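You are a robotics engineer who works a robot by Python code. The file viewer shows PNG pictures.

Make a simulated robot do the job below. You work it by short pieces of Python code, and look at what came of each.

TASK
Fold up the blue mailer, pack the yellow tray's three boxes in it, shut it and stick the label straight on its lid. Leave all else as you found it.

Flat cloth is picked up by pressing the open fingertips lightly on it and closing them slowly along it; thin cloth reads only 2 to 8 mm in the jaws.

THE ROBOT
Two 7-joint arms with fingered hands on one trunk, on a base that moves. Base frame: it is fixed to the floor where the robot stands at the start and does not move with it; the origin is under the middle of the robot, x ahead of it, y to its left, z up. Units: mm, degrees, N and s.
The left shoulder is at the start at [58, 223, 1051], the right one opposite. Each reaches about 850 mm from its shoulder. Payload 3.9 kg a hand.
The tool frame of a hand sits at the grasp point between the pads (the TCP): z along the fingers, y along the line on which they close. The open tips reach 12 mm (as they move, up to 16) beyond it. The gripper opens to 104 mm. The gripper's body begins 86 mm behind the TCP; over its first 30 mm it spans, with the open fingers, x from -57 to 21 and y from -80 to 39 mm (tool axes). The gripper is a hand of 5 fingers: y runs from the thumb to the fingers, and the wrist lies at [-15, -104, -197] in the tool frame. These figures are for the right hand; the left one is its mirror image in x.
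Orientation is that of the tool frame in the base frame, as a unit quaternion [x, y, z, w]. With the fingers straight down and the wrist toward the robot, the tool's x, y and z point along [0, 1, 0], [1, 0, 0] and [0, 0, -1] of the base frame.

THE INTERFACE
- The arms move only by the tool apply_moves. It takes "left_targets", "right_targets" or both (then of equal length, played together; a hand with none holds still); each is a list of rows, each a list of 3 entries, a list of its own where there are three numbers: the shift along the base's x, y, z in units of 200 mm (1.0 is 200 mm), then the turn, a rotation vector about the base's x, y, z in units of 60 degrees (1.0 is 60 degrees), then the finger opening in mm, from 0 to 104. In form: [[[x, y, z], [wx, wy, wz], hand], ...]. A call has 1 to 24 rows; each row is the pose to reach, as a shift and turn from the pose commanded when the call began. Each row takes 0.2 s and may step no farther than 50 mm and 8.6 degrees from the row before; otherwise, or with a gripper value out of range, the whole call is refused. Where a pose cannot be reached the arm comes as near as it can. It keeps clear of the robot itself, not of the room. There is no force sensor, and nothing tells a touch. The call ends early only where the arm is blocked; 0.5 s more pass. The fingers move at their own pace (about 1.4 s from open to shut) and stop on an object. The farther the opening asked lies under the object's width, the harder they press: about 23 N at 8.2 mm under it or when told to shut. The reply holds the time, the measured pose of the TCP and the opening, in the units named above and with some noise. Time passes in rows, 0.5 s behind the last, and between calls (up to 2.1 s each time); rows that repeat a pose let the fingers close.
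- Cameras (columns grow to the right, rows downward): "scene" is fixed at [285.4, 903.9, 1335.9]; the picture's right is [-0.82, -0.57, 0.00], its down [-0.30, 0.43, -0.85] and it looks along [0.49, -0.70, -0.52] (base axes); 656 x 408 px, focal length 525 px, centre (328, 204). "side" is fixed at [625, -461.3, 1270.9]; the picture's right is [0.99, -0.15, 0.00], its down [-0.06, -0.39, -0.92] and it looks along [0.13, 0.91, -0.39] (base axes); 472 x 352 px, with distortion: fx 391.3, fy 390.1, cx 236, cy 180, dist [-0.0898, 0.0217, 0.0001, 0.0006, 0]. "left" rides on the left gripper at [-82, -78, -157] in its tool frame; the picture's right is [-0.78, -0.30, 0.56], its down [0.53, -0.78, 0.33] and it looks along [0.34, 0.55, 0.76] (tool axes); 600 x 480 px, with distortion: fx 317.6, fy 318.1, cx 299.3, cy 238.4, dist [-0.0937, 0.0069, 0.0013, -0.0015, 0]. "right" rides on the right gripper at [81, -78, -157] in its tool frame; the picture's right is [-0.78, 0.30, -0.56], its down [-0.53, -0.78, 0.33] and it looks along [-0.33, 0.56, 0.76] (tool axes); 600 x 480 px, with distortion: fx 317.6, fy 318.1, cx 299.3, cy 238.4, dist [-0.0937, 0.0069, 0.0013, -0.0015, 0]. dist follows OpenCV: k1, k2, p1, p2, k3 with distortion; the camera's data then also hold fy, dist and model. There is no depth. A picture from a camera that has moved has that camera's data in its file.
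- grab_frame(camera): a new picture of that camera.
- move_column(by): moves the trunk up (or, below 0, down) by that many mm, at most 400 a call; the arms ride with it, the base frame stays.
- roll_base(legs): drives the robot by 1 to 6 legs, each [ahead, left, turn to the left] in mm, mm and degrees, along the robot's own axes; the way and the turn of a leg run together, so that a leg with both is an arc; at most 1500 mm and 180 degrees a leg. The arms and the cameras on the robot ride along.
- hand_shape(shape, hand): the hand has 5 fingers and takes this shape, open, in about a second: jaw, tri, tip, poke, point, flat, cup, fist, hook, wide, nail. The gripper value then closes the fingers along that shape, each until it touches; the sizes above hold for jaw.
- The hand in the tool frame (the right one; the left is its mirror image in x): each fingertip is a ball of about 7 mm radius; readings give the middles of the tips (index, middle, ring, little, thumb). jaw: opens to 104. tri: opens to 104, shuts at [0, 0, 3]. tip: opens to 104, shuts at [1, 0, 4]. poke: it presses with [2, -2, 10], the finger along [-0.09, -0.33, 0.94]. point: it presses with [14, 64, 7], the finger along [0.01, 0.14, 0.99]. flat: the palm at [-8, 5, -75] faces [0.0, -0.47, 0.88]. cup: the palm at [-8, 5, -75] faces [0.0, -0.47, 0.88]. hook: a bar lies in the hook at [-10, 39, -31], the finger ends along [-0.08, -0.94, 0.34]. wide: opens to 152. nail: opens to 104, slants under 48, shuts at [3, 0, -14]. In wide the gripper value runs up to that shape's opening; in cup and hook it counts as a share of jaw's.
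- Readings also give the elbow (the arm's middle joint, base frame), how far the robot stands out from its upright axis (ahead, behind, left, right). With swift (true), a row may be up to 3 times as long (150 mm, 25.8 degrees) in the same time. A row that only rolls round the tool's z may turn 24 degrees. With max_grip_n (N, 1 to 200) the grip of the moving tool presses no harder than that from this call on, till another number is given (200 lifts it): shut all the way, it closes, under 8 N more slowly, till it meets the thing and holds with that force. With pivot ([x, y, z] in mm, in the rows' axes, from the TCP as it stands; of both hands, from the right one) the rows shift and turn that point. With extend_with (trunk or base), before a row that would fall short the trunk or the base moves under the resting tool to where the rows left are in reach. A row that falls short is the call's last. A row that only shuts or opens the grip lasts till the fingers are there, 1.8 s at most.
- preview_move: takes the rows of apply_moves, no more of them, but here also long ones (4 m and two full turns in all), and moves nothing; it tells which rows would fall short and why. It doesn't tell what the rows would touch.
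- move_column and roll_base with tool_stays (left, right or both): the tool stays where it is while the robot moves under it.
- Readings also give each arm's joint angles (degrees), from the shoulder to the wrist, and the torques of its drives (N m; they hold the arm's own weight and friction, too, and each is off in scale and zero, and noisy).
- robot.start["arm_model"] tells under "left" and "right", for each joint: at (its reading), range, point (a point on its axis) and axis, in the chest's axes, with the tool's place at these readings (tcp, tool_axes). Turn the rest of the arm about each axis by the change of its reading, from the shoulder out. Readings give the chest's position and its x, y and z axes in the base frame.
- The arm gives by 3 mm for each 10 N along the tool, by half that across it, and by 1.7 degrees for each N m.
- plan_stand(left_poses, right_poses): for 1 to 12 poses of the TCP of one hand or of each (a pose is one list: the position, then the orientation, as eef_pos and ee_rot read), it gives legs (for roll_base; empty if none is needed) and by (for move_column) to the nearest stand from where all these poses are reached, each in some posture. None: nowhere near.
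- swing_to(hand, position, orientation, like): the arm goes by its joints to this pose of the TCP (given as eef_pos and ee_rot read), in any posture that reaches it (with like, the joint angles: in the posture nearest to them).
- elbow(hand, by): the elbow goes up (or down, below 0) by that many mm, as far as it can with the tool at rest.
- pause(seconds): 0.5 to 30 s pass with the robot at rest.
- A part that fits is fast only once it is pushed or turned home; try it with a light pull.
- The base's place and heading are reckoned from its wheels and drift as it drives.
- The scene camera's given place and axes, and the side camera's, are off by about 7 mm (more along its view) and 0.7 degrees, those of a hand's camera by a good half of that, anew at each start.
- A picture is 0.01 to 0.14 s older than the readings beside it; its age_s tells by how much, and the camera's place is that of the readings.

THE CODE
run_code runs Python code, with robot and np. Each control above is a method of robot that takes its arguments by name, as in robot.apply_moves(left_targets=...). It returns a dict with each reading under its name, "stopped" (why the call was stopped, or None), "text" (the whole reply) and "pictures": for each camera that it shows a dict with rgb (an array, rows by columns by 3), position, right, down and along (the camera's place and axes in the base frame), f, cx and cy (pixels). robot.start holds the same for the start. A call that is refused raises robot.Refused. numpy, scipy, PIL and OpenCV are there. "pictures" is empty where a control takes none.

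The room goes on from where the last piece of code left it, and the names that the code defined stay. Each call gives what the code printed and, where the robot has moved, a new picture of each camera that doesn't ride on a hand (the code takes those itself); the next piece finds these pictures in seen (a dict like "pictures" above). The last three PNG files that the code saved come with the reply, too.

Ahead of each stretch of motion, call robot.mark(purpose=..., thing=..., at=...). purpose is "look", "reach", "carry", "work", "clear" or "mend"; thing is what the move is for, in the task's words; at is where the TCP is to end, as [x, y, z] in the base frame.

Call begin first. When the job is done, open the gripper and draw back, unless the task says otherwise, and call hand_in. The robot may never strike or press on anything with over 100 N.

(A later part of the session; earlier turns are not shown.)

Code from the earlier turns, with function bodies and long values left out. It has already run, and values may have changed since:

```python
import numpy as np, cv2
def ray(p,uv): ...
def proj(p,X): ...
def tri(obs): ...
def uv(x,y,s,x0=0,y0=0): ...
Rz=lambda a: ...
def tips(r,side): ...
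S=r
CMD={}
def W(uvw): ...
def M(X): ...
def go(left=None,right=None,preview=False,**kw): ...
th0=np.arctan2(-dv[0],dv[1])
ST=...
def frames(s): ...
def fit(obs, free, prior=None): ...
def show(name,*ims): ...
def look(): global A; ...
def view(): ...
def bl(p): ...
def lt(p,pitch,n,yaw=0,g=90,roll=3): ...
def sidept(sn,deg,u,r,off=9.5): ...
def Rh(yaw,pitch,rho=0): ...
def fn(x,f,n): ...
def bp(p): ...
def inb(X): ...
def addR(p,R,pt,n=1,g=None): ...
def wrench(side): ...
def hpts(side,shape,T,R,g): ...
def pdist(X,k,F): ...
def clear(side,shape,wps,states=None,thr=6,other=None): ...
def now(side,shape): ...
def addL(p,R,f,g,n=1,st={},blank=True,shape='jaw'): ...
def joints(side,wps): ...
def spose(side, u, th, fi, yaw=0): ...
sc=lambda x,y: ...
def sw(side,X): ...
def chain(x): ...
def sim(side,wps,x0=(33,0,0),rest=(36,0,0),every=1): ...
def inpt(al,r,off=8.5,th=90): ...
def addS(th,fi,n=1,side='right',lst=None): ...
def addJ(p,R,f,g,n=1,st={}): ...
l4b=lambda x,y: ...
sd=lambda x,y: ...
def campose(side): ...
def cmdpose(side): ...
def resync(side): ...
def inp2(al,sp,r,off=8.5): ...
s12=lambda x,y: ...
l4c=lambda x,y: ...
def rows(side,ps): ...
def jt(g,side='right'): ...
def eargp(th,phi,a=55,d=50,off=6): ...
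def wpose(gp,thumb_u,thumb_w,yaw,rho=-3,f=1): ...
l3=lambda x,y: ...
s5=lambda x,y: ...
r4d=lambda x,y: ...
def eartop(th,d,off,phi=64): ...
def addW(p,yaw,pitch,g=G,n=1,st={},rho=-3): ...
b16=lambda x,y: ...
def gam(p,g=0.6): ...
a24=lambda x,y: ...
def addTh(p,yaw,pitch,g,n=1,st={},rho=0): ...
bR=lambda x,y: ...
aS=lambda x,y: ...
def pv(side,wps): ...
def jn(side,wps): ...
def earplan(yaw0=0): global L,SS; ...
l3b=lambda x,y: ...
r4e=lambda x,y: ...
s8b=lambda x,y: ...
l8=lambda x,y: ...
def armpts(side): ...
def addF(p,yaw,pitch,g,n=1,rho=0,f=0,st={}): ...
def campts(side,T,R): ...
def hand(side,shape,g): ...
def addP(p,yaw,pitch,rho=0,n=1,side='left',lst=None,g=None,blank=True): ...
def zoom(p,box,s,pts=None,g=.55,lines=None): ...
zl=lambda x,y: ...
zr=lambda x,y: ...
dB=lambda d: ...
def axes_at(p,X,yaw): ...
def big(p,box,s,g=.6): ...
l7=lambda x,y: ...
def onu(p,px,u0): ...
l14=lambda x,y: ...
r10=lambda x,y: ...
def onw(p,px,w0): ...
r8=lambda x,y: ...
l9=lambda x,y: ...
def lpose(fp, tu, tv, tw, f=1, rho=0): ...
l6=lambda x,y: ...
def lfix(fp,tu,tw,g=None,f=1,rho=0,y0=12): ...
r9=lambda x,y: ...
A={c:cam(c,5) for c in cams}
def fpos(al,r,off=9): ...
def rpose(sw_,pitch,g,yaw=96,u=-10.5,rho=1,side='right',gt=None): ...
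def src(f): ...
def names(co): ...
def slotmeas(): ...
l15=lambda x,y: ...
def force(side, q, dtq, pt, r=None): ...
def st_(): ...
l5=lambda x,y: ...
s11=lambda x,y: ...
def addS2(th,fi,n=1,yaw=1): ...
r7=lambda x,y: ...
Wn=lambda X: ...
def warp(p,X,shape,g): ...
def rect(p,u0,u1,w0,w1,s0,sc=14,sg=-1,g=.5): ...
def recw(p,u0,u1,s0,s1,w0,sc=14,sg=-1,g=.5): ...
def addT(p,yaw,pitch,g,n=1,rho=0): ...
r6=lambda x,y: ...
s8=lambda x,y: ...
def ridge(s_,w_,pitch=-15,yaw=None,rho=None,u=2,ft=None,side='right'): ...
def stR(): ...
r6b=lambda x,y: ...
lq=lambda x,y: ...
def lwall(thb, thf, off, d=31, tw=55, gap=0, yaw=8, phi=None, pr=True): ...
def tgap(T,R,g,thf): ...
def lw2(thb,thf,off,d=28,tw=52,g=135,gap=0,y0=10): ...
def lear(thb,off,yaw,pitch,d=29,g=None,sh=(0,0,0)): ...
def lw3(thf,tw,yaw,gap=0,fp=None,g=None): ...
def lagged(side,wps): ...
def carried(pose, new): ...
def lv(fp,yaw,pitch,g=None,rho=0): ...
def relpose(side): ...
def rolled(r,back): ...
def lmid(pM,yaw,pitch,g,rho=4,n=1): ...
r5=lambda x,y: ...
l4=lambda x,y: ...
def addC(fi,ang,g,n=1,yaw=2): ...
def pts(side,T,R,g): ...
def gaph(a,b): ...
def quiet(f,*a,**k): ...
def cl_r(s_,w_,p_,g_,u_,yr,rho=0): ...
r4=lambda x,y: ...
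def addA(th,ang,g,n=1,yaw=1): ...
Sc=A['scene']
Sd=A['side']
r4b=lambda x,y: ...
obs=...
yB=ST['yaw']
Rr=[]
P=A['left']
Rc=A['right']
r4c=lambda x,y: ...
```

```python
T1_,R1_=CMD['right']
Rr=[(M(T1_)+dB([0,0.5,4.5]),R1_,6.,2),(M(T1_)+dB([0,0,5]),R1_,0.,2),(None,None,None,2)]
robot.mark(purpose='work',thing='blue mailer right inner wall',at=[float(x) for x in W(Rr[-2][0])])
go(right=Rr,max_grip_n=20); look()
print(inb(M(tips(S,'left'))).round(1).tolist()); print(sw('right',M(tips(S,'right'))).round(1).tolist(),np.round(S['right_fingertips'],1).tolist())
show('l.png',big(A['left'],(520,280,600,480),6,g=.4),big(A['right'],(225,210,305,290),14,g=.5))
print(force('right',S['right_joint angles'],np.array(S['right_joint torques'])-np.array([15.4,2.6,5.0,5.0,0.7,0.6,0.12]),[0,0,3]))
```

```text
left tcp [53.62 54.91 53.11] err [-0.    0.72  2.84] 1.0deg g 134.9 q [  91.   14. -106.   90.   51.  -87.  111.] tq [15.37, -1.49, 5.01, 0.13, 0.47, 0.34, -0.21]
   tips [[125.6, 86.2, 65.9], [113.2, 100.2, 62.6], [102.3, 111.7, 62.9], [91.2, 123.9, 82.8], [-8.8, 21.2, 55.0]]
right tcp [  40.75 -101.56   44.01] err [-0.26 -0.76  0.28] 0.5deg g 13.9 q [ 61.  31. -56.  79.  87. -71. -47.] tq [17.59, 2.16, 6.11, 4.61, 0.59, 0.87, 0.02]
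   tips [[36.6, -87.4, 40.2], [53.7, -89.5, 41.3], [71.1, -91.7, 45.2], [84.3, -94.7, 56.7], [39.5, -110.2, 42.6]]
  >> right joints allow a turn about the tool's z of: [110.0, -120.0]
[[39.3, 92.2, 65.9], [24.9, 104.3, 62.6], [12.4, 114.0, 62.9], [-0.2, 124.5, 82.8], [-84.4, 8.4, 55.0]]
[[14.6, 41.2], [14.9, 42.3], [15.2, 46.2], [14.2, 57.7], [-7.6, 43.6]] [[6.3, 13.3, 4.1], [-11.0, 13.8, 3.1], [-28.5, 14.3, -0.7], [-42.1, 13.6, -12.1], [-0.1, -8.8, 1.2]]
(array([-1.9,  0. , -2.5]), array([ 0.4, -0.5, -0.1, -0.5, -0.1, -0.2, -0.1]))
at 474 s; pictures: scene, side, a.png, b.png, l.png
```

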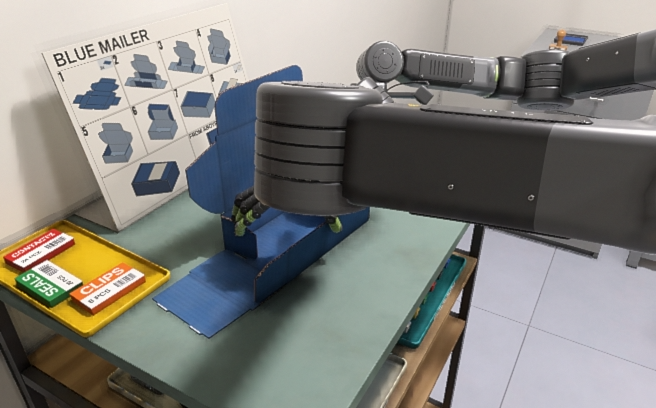

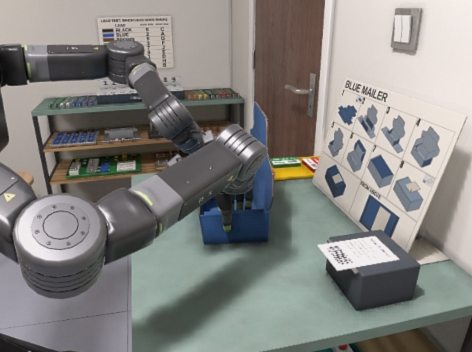

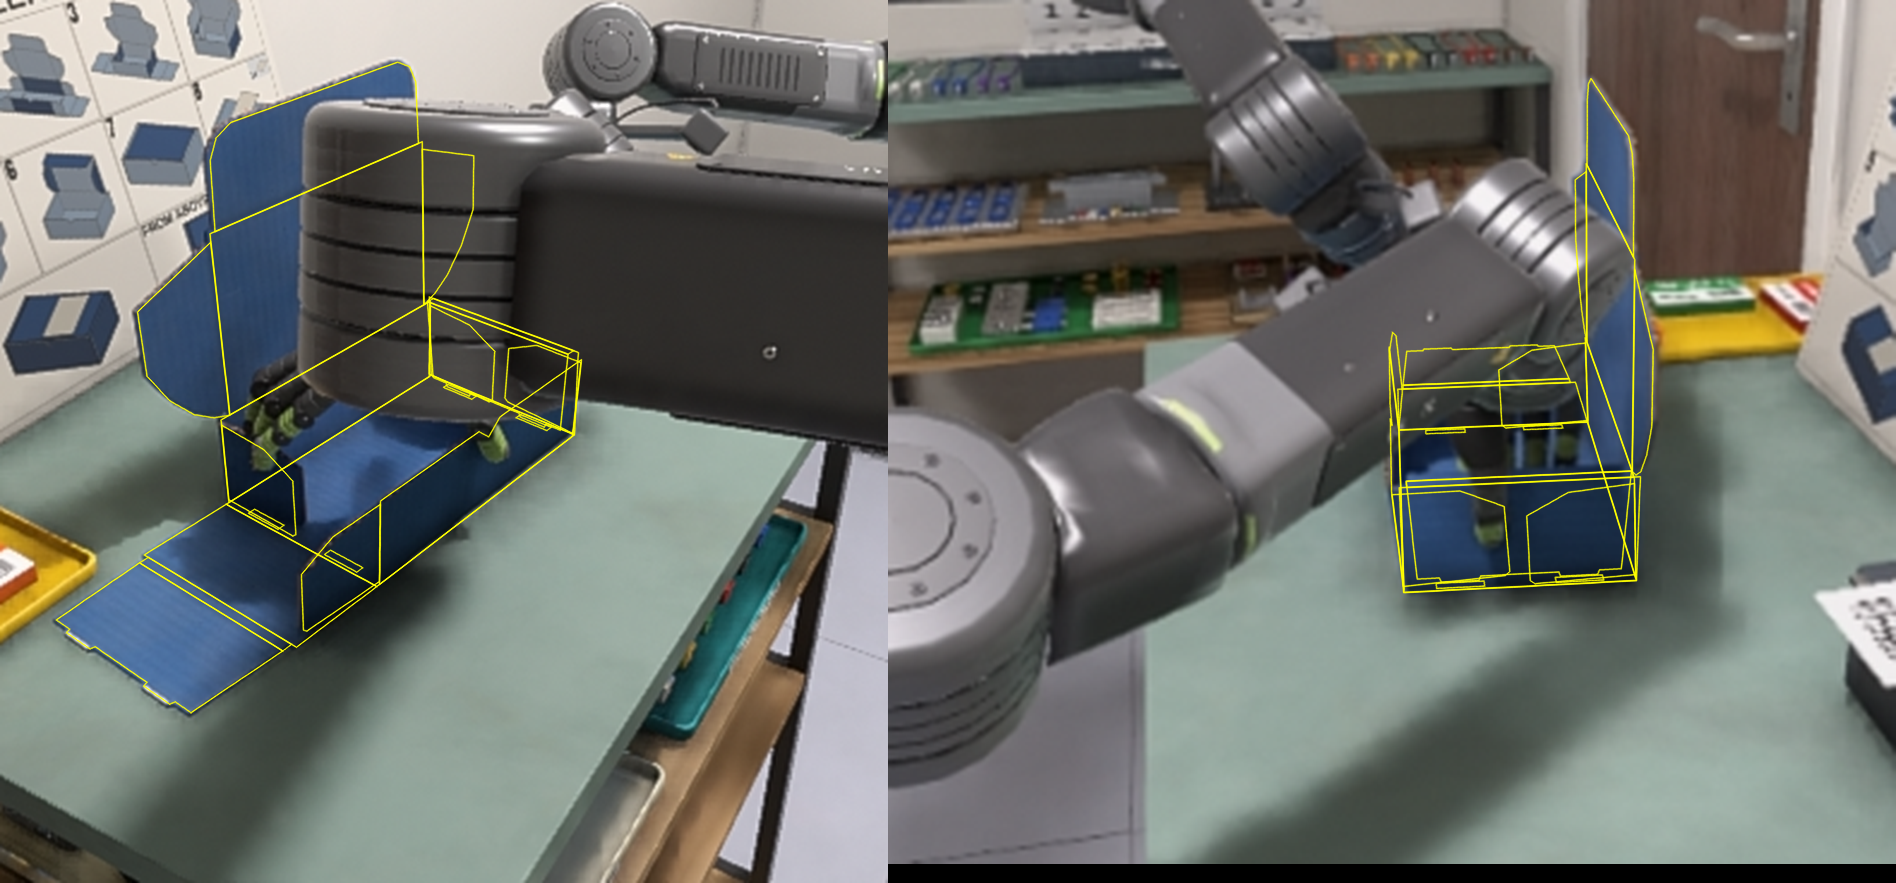

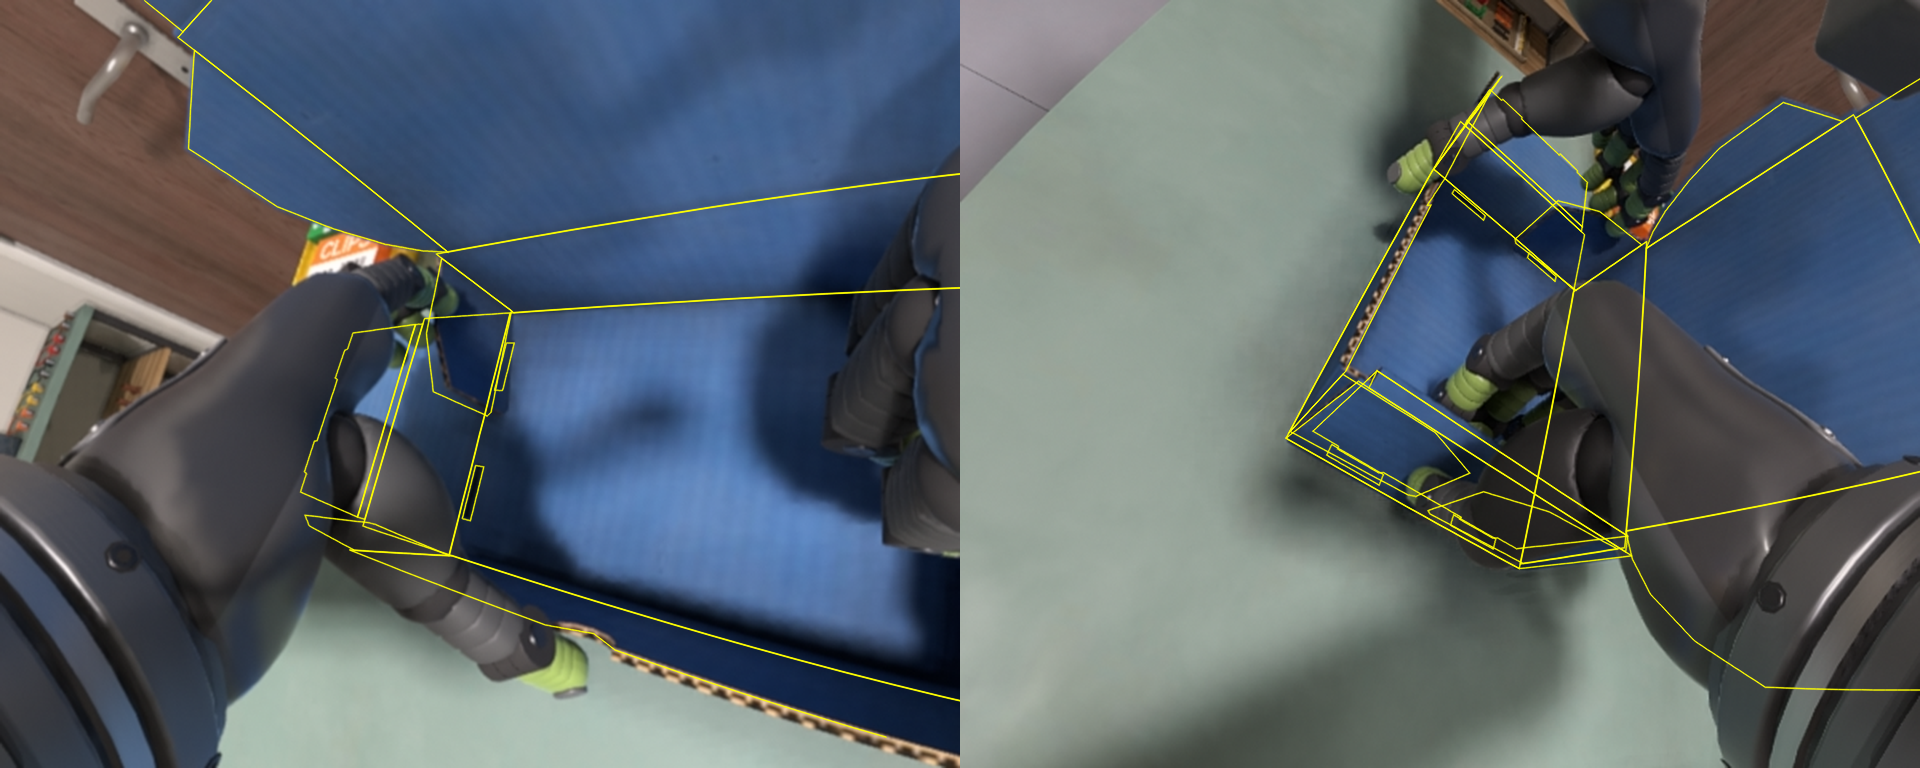

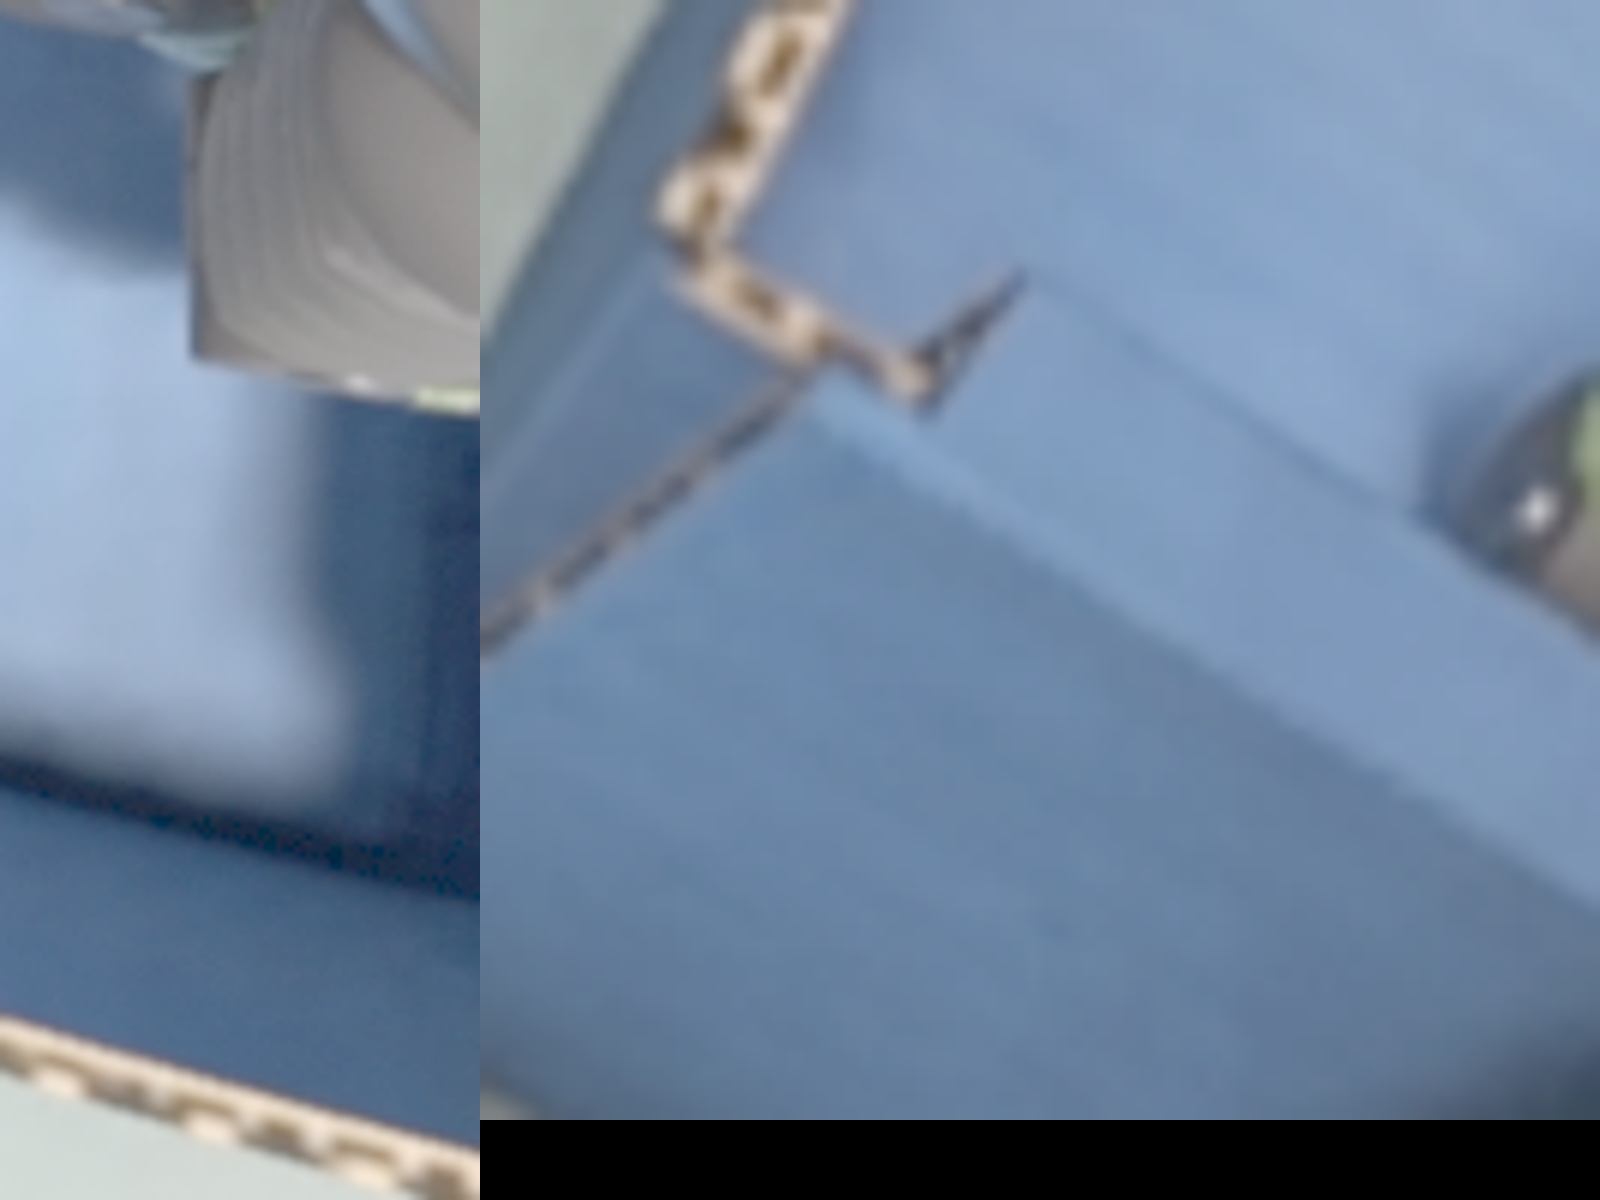

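```python
p_,(y_,pi_,ro_)=relpose('right'); T1_,R1_=CMD['right']; print(p_,y_,pi_,ro_)
Rn=Rh(yB+y_,pi_-5,ro_)
Rr=[(M(T1_)+dB([0,-0.5,-3]),R1_,0.,2),(M(T1_)+dB([0,-2.5,-15]),Rn,0.,5),(None,None,None,1)]
clear('right','jaw',Rr,None,thr=5,other=armpts('left')[:2] if False else now('left','jaw')[:2])
```

```text
[ -17.4 -105.1   43.7] 89.7 1.5 0.0
0 wp 0 {'earRF': (-0.9, 't2'), 'earRB': (0.0, 'r2'), 'outR': (-3.4, 't2'), 'spR': (2.0, 'l2'), 'inR': (-7.3, 'm2')}
1 wp 0 {'earRF': (-0.9, 'i2'), 'earRB': (-0.2, 'r2'), 'outR': (-3.2, 't2'), 'spR': (2.1, 'l2'), 'inR': (-7.5, 'm2')}
2 wp 1 {'earRF': (-1.4, 'i2'), 'earRB': (-0.6, 'r2'), 'outR': (-2.9, 't2'), 'spR': (2.8, 'l2'), 'inR': (-8.0, 'm2')}
3 wp 1 {'earRF': (-1.9, 'i2'), 'earRB': (-1.0, 'r2'), 'outR': (-2.4, 't2'), 'spR': (4.3, 'l2'), 'inR': (-7.9, 'i2')}
4 wp 1 {'earRF': (-2.4, 'i2'), 'earRB': (-1.4, 'r2'), 'outR': (-1.9, 't2'), 'inR': (-7.9, 'r2')}
5 wp 1 {'earRF': (-2.8, 'i2'), 'earRB': (-1.8, 'r2'), 'outR': (-1.5, 't2'), 'inR': (-7.9, 'r2')}
6 wp 1 {'earRF': (-3.3, 'm2'), 'earRB': (-2.2, 'r2'), 'outR': (-1.0, 't2'), 'inR': (-7.5, 'r2')}
7 wp 2 {'earRF': (-3.3, 'm2'), 'earRB': (-2.2, 'r2'), 'outR': (-0.9, 'm2'), 'inR': (-7.3, 'r2')}
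at 474 s; pictures: none, as the robot has not moved
```

```python
robot.mark(purpose='work',thing='blue mailer right inner wall tabs',at=[float(x) for x in W(Rr[-2][0])])
go(right=Rr,max_grip_n=12); look()
print(inb(M(tips(S,'left'))).round(1).tolist()); print(sw('right',M(tips(S,'right'))).round(1).tolist(),np.round(S['right_fingertips'],1).tolist())
show('l.png',big(A['left'],(520,280,600,480),6,g=.4),big(A['right'],(225,200,305,280),14,g=.5))
print(force('right',S['right_joint angles'],np.array(S['right_joint torques'])-np.array([15.4,2.6,5.0,5.0,0.7,0.6,0.12]),[0,0,3]))
```

```text
left tcp [53.97 54.38 53.71] err [0.36 0.19 3.44] 1.1deg g 138.2 q [  91.   14. -107.   90.   51.  -87.  111.] tq [14.75, -1.38, 4.9, 0.46, 0.96, 0.39, -0.31]
   tips [[123.2, 85.6, 66.2], [114.5, 100.1, 65.5], [107.8, 115.3, 68.7], [94.2, 125.8, 88.9], [-14.4, 17.4, 57.7]]
right tcp [  42.27 -101.29   34.21] err [1.63 1.98 5.48] 0.2deg g 13.8 q [ 63.  30. -60.  77.  85. -72. -45.] tq [11.76, 3.52, 2.92, 2.68, -0.52, -0.08, 0.07]
   tips [[38.2, -89.9, 30.2], [55.5, -90.9, 29.8], [72.1, -92.8, 33.4], [85.5, -95.9, 45.7], [41.0, -110.1, 33.5]]
  >> right joints allow a turn about the tool's z of: [100.0, -80.0]
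[[36.9, 91.3, 66.2], [26.2, 104.4, 65.5], [17.4, 118.4, 68.7], [2.4, 126.9, 88.9], [-89.4, 3.9, 57.7]]
[[12.3, 31.2], [13.8, 30.8], [14.3, 34.4], [13.2, 46.7], [-7.2, 34.5]] [[5.8, 10.9, 3.3], [-11.5, 12.5, 3.7], [-28.2, 12.9, 0.1], [-42.0, 11.1, -12.0], [-0.1, -8.8, 1.2]]
(array([-1.4,  1.5,  8.1]), array([ 0. , -0.6,  0.4, -0.4, -0.2, -0.3,  0.1]))
at 476 s; pictures: scene, side, a.png, b.png, l.png
```

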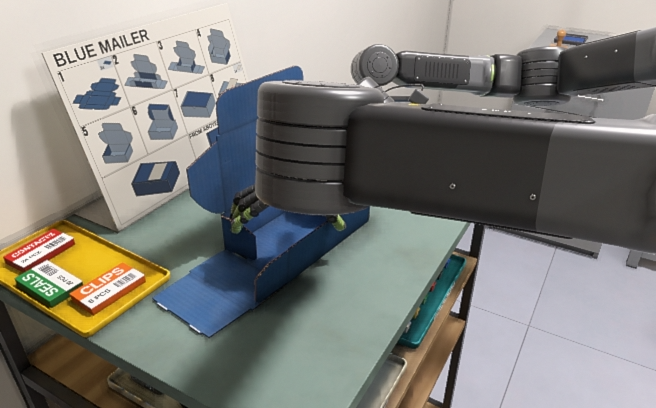

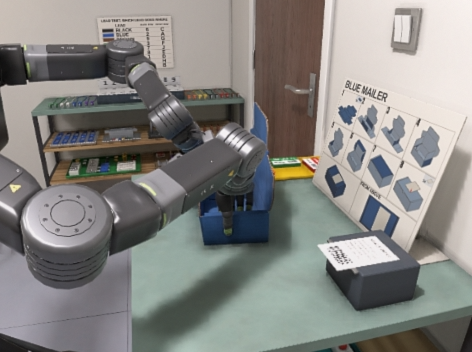

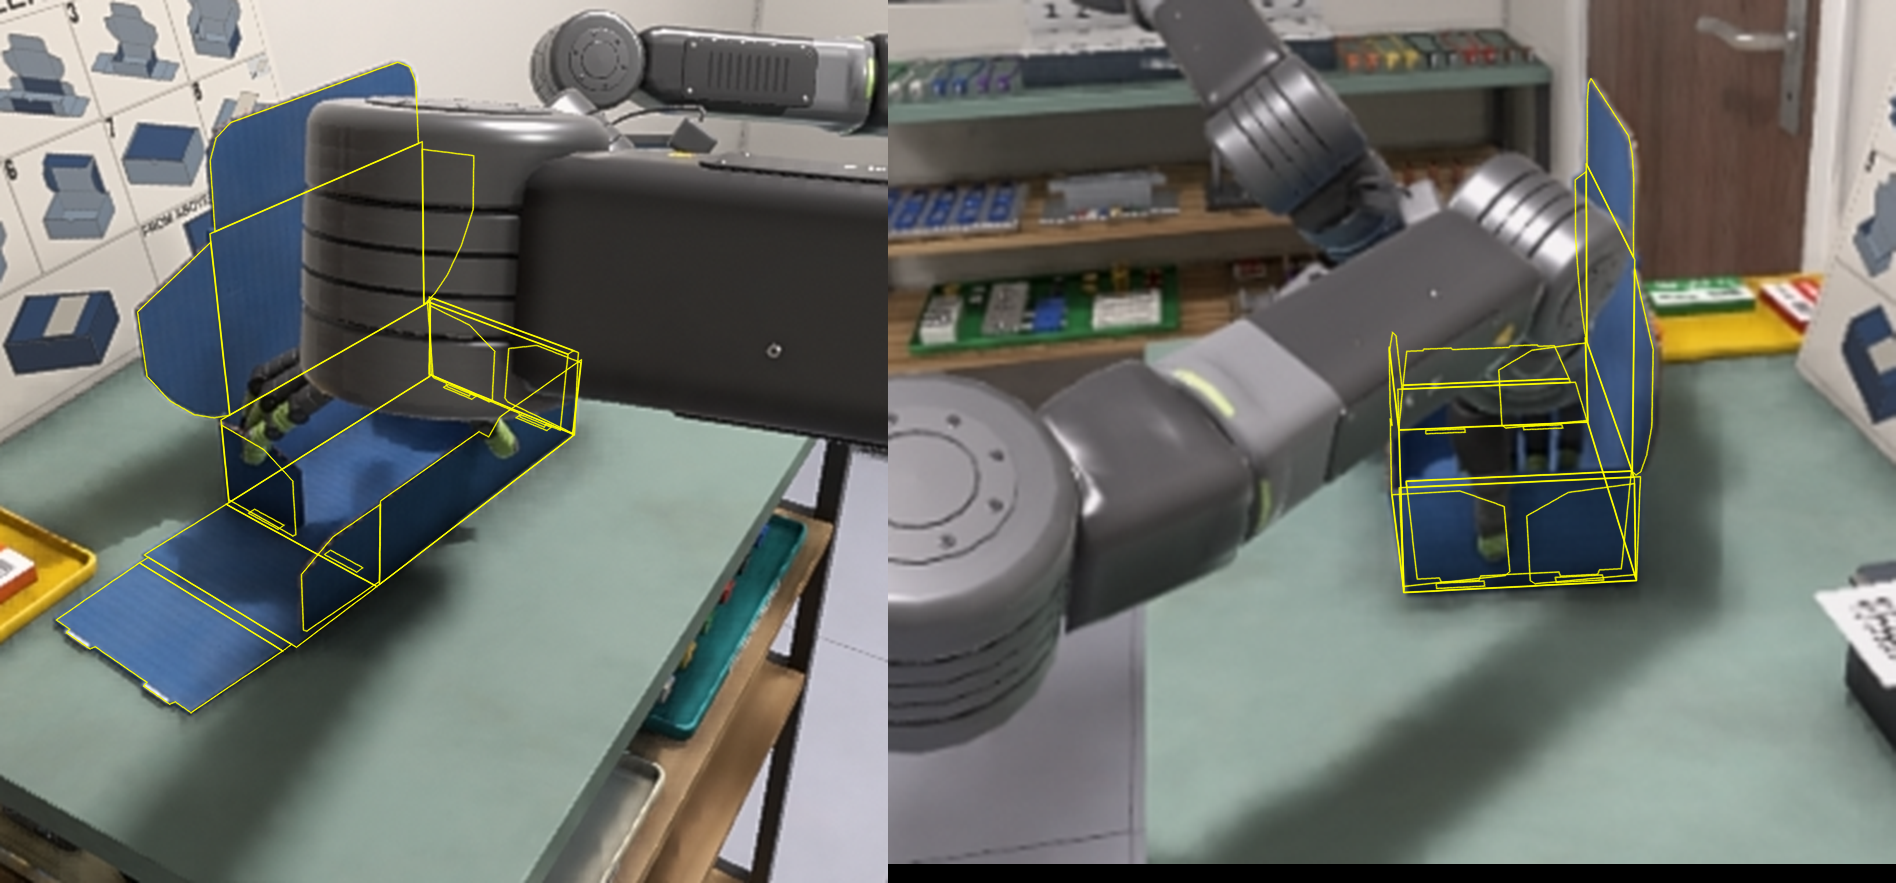

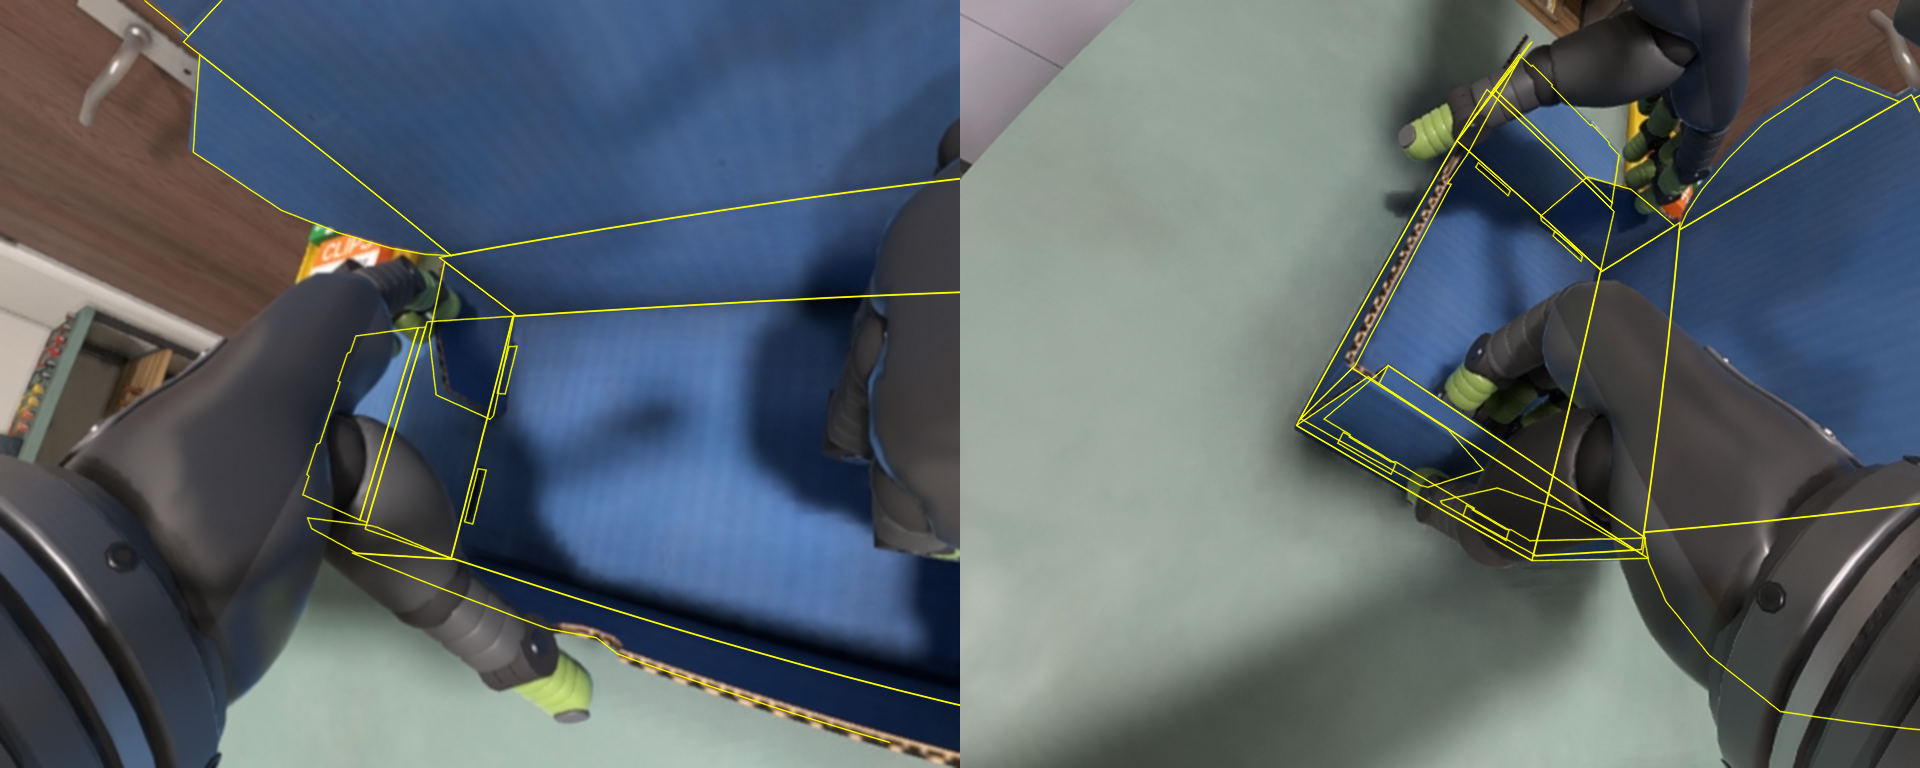

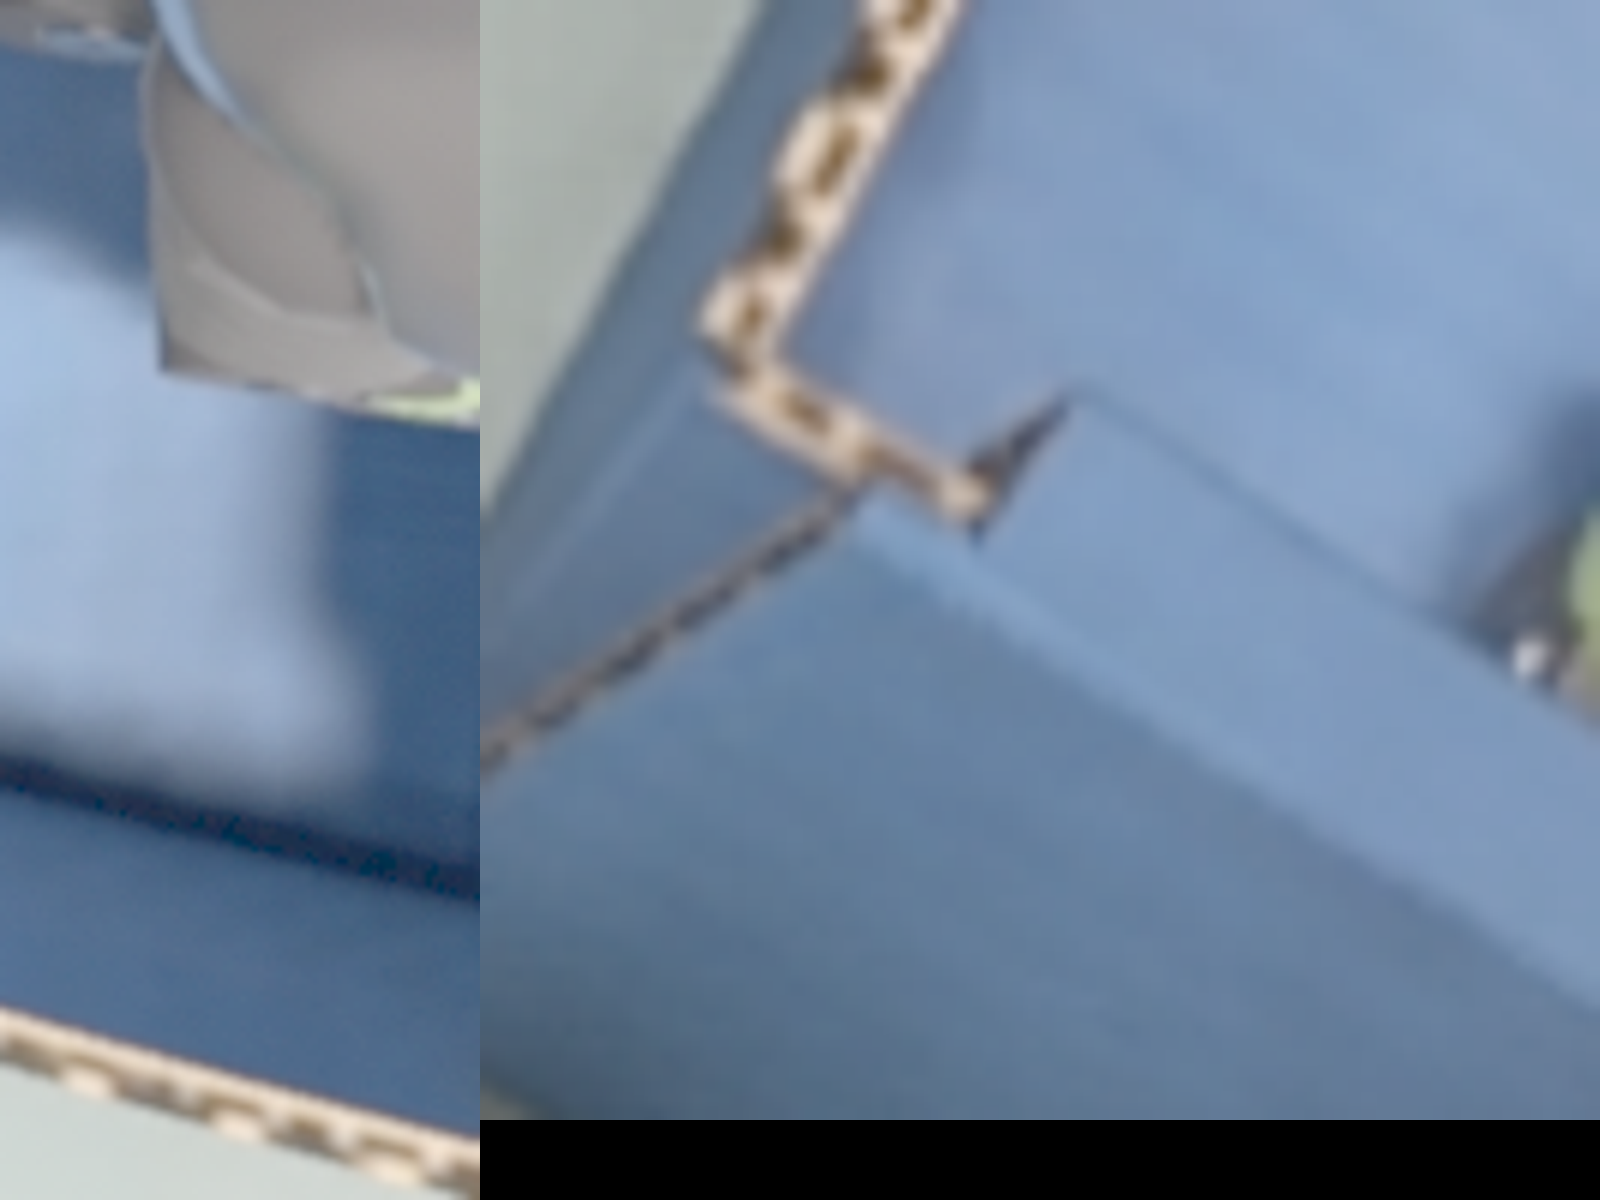

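```python
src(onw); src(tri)
def rayB(p,px):
    X=onw(p,px,0); o=inb(M(p['position']))[0]; d=inb(X)[0]-o; return o,d/np.linalg.norm(d)
def hit(p,px,ax,val):
    o,d=rayB(p,px); return o+d*(val-o[ax])/d[ax]
for p,org,pp in((Rc,(225,210),dict(A1=(818,398),A2=(790,452),B1=(922,462),B2=(1022,308))),(A['right'],(225,200),dict(A1=(878,480),A2=(848,532),B1=(978,545),B2=(1075,388)))):
    px={k:np.array(uv(v[0]-480,v[1],14,*org)) for k,v in pp.items()}
    print(inb(M(p['position'])).round(1))
    for w_ in(68,70):
        b1=hit(p,px['B1'],2,w_); print(w_,{k:hit(p,px[k],2,w_).round(1).tolist() for k in px},'B2 on u',hit(p,px['B2'],0,b1[0]).round(1))
```

```text
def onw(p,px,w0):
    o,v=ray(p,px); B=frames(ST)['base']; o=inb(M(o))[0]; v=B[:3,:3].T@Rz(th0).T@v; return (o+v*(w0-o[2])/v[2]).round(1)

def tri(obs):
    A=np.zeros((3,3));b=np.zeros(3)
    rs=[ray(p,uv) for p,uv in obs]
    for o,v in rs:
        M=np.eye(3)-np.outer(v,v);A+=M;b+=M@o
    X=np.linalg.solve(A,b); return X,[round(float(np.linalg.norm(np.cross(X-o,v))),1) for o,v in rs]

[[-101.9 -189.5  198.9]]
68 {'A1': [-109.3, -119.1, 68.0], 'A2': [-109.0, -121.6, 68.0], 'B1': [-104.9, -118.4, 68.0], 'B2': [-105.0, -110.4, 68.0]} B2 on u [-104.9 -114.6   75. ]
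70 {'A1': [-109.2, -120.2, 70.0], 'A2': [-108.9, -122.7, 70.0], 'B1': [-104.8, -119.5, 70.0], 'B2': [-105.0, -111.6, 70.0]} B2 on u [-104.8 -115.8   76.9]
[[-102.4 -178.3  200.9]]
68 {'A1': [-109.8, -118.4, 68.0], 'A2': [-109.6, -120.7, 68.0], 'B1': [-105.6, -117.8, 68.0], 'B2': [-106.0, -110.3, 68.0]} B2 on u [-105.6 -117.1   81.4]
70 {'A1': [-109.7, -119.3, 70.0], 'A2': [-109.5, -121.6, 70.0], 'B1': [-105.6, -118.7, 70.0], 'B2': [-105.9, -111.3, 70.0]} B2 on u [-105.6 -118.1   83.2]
at 476 s; pictures: none, as the robot has not moved
```

```python
def rayB(p,px):
    o,v=ray(p,px); B=frames(ST)['base']; return inb(M(o))[0],B[:3,:3].T@Rz(th0).T@v
for p,org,pp in((Rc,(225,210),dict(A1=(818,398),A2=(790,452),B1=(922,462),B2=(1022,308))),(A['right'],(225,200),dict(A1=(878,480),A2=(848,532),B1=(978,545),B2=(1075,388)))):
    px={k:np.array(uv(v[0]-480,v[1],14,*org)) for k,v in pp.items()}
    for w_ in(68,70):
        b1=hit(p,px['B1'],2,w_); print(w_,{k:hit(p,px[k],2,w_).round(1).tolist() for k in px},'B2 on u',hit(p,px['B2'],0,b1[0]).round(1))
```

```text
68 {'A1': [-68.0, -107.4, 68.0], 'A2': [-68.1, -109.9, 68.0], 'B1': [-63.6, -107.3, 68.0], 'B2': [-62.6, -99.4, 68.0]} B2 on u [ -63.6 -101.7   71.4]
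70 {'A1': [-68.5, -108.6, 70.0], 'A2': [-68.6, -111.1, 70.0], 'B1': [-64.2, -108.5, 70.0], 'B2': [-63.2, -100.7, 70.0]} B2 on u [ -64.2 -103.    73.3]
68 {'A1': [-68.8, -106.5, 68.0], 'A2': [-68.9, -108.8, 68.0], 'B1': [-64.5, -106.4, 68.0], 'B2': [-63.9, -99.0, 68.0]} B2 on u [ -64.5 -100.4   70.4]
70 {'A1': [-69.3, -107.5, 70.0], 'A2': [-69.4, -109.8, 70.0], 'B1': [-65.1, -107.5, 70.0], 'B2': [-64.4, -100.2, 70.0]} B2 on u [ -65.1 -101.6   72.4]
at 476 s; pictures: none, as the robot has not moved
```

```python
T1_,R1_=CMD['right']
Rr=[(M(T1_)+dB([0.5,1.0,2.5]),R1_,14.,2),(M(T1_)+dB([1,2.5,5]),R1_,26.,2),(None,None,None,1)]
robot.mark(purpose='work',thing='blue mailer right inner wall: check that the tabs hold',at=[float(x) for x in W(Rr[-2][0])])
go(right=Rr,max_grip_n=200); look()
print(inb(M(tips(S,'left'))).round(1).tolist()); print(sw('right',M(tips(S,'right'))).round(1).tolist(),np.round(S['right_fingertips'],1).tolist())
show('l.png',big(A['left'],(520,280,600,480),6,g=.4),big(A['right'],(200,190,340,330),8,g=.5))
```

```text
left tcp [52.16 54.34 49.51] err [-1.46  0.14 -0.76] 0.5deg g 138.2 q [  91.   14. -106.   90.   52.  -87.  111.] tq [18.55, -0.57, 6.42, -0.2, -0.47, -0.17, -0.2]
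   tips [[120.7, 83.4, 59.1], [112.8, 100.2, 59.8], [106.3, 115.3, 62.9], [93.1, 126.1, 83.3], [-16.2, 17.4, 55.2]]
right tcp [  42.3  -102.19   34.11] err [ 0.3  -1.25  0.38] 0.2deg g 27.6 q [ 63.  30. -60.  77.  85. -72. -45.] tq [15.92, 3.64, 5.23, 3.81, 0.35, 0.41, 0.0]
   tips [[39.2, -78.7, 29.5], [55.6, -81.2, 28.5], [73.6, -86.2, 32.2], [87.4, -85.3, 44.4], [39.7, -123.7, 32.1]]
  >> right joints allow a turn about the tool's z of: [100.0, -80.0]
[[34.8, 88.7, 59.1], [24.6, 104.2, 59.8], [15.9, 118.2, 62.9], [1.2, 127.0, 83.3], [-91.1, 3.6, 55.2]]
[[23.5, 30.5], [23.4, 29.5], [21.1, 33.2], [23.9, 45.4], [-21.0, 33.1]] [[6.5, 23.0, 3.1], [-10.1, 23.0, 4.1], [-28.6, 20.5, 0.6], [-42.1, 22.6, -11.8], [-0.6, -21.5, 3.4]]
at 478 s; pictures: scene, side, a.png, b.png, l.png
```

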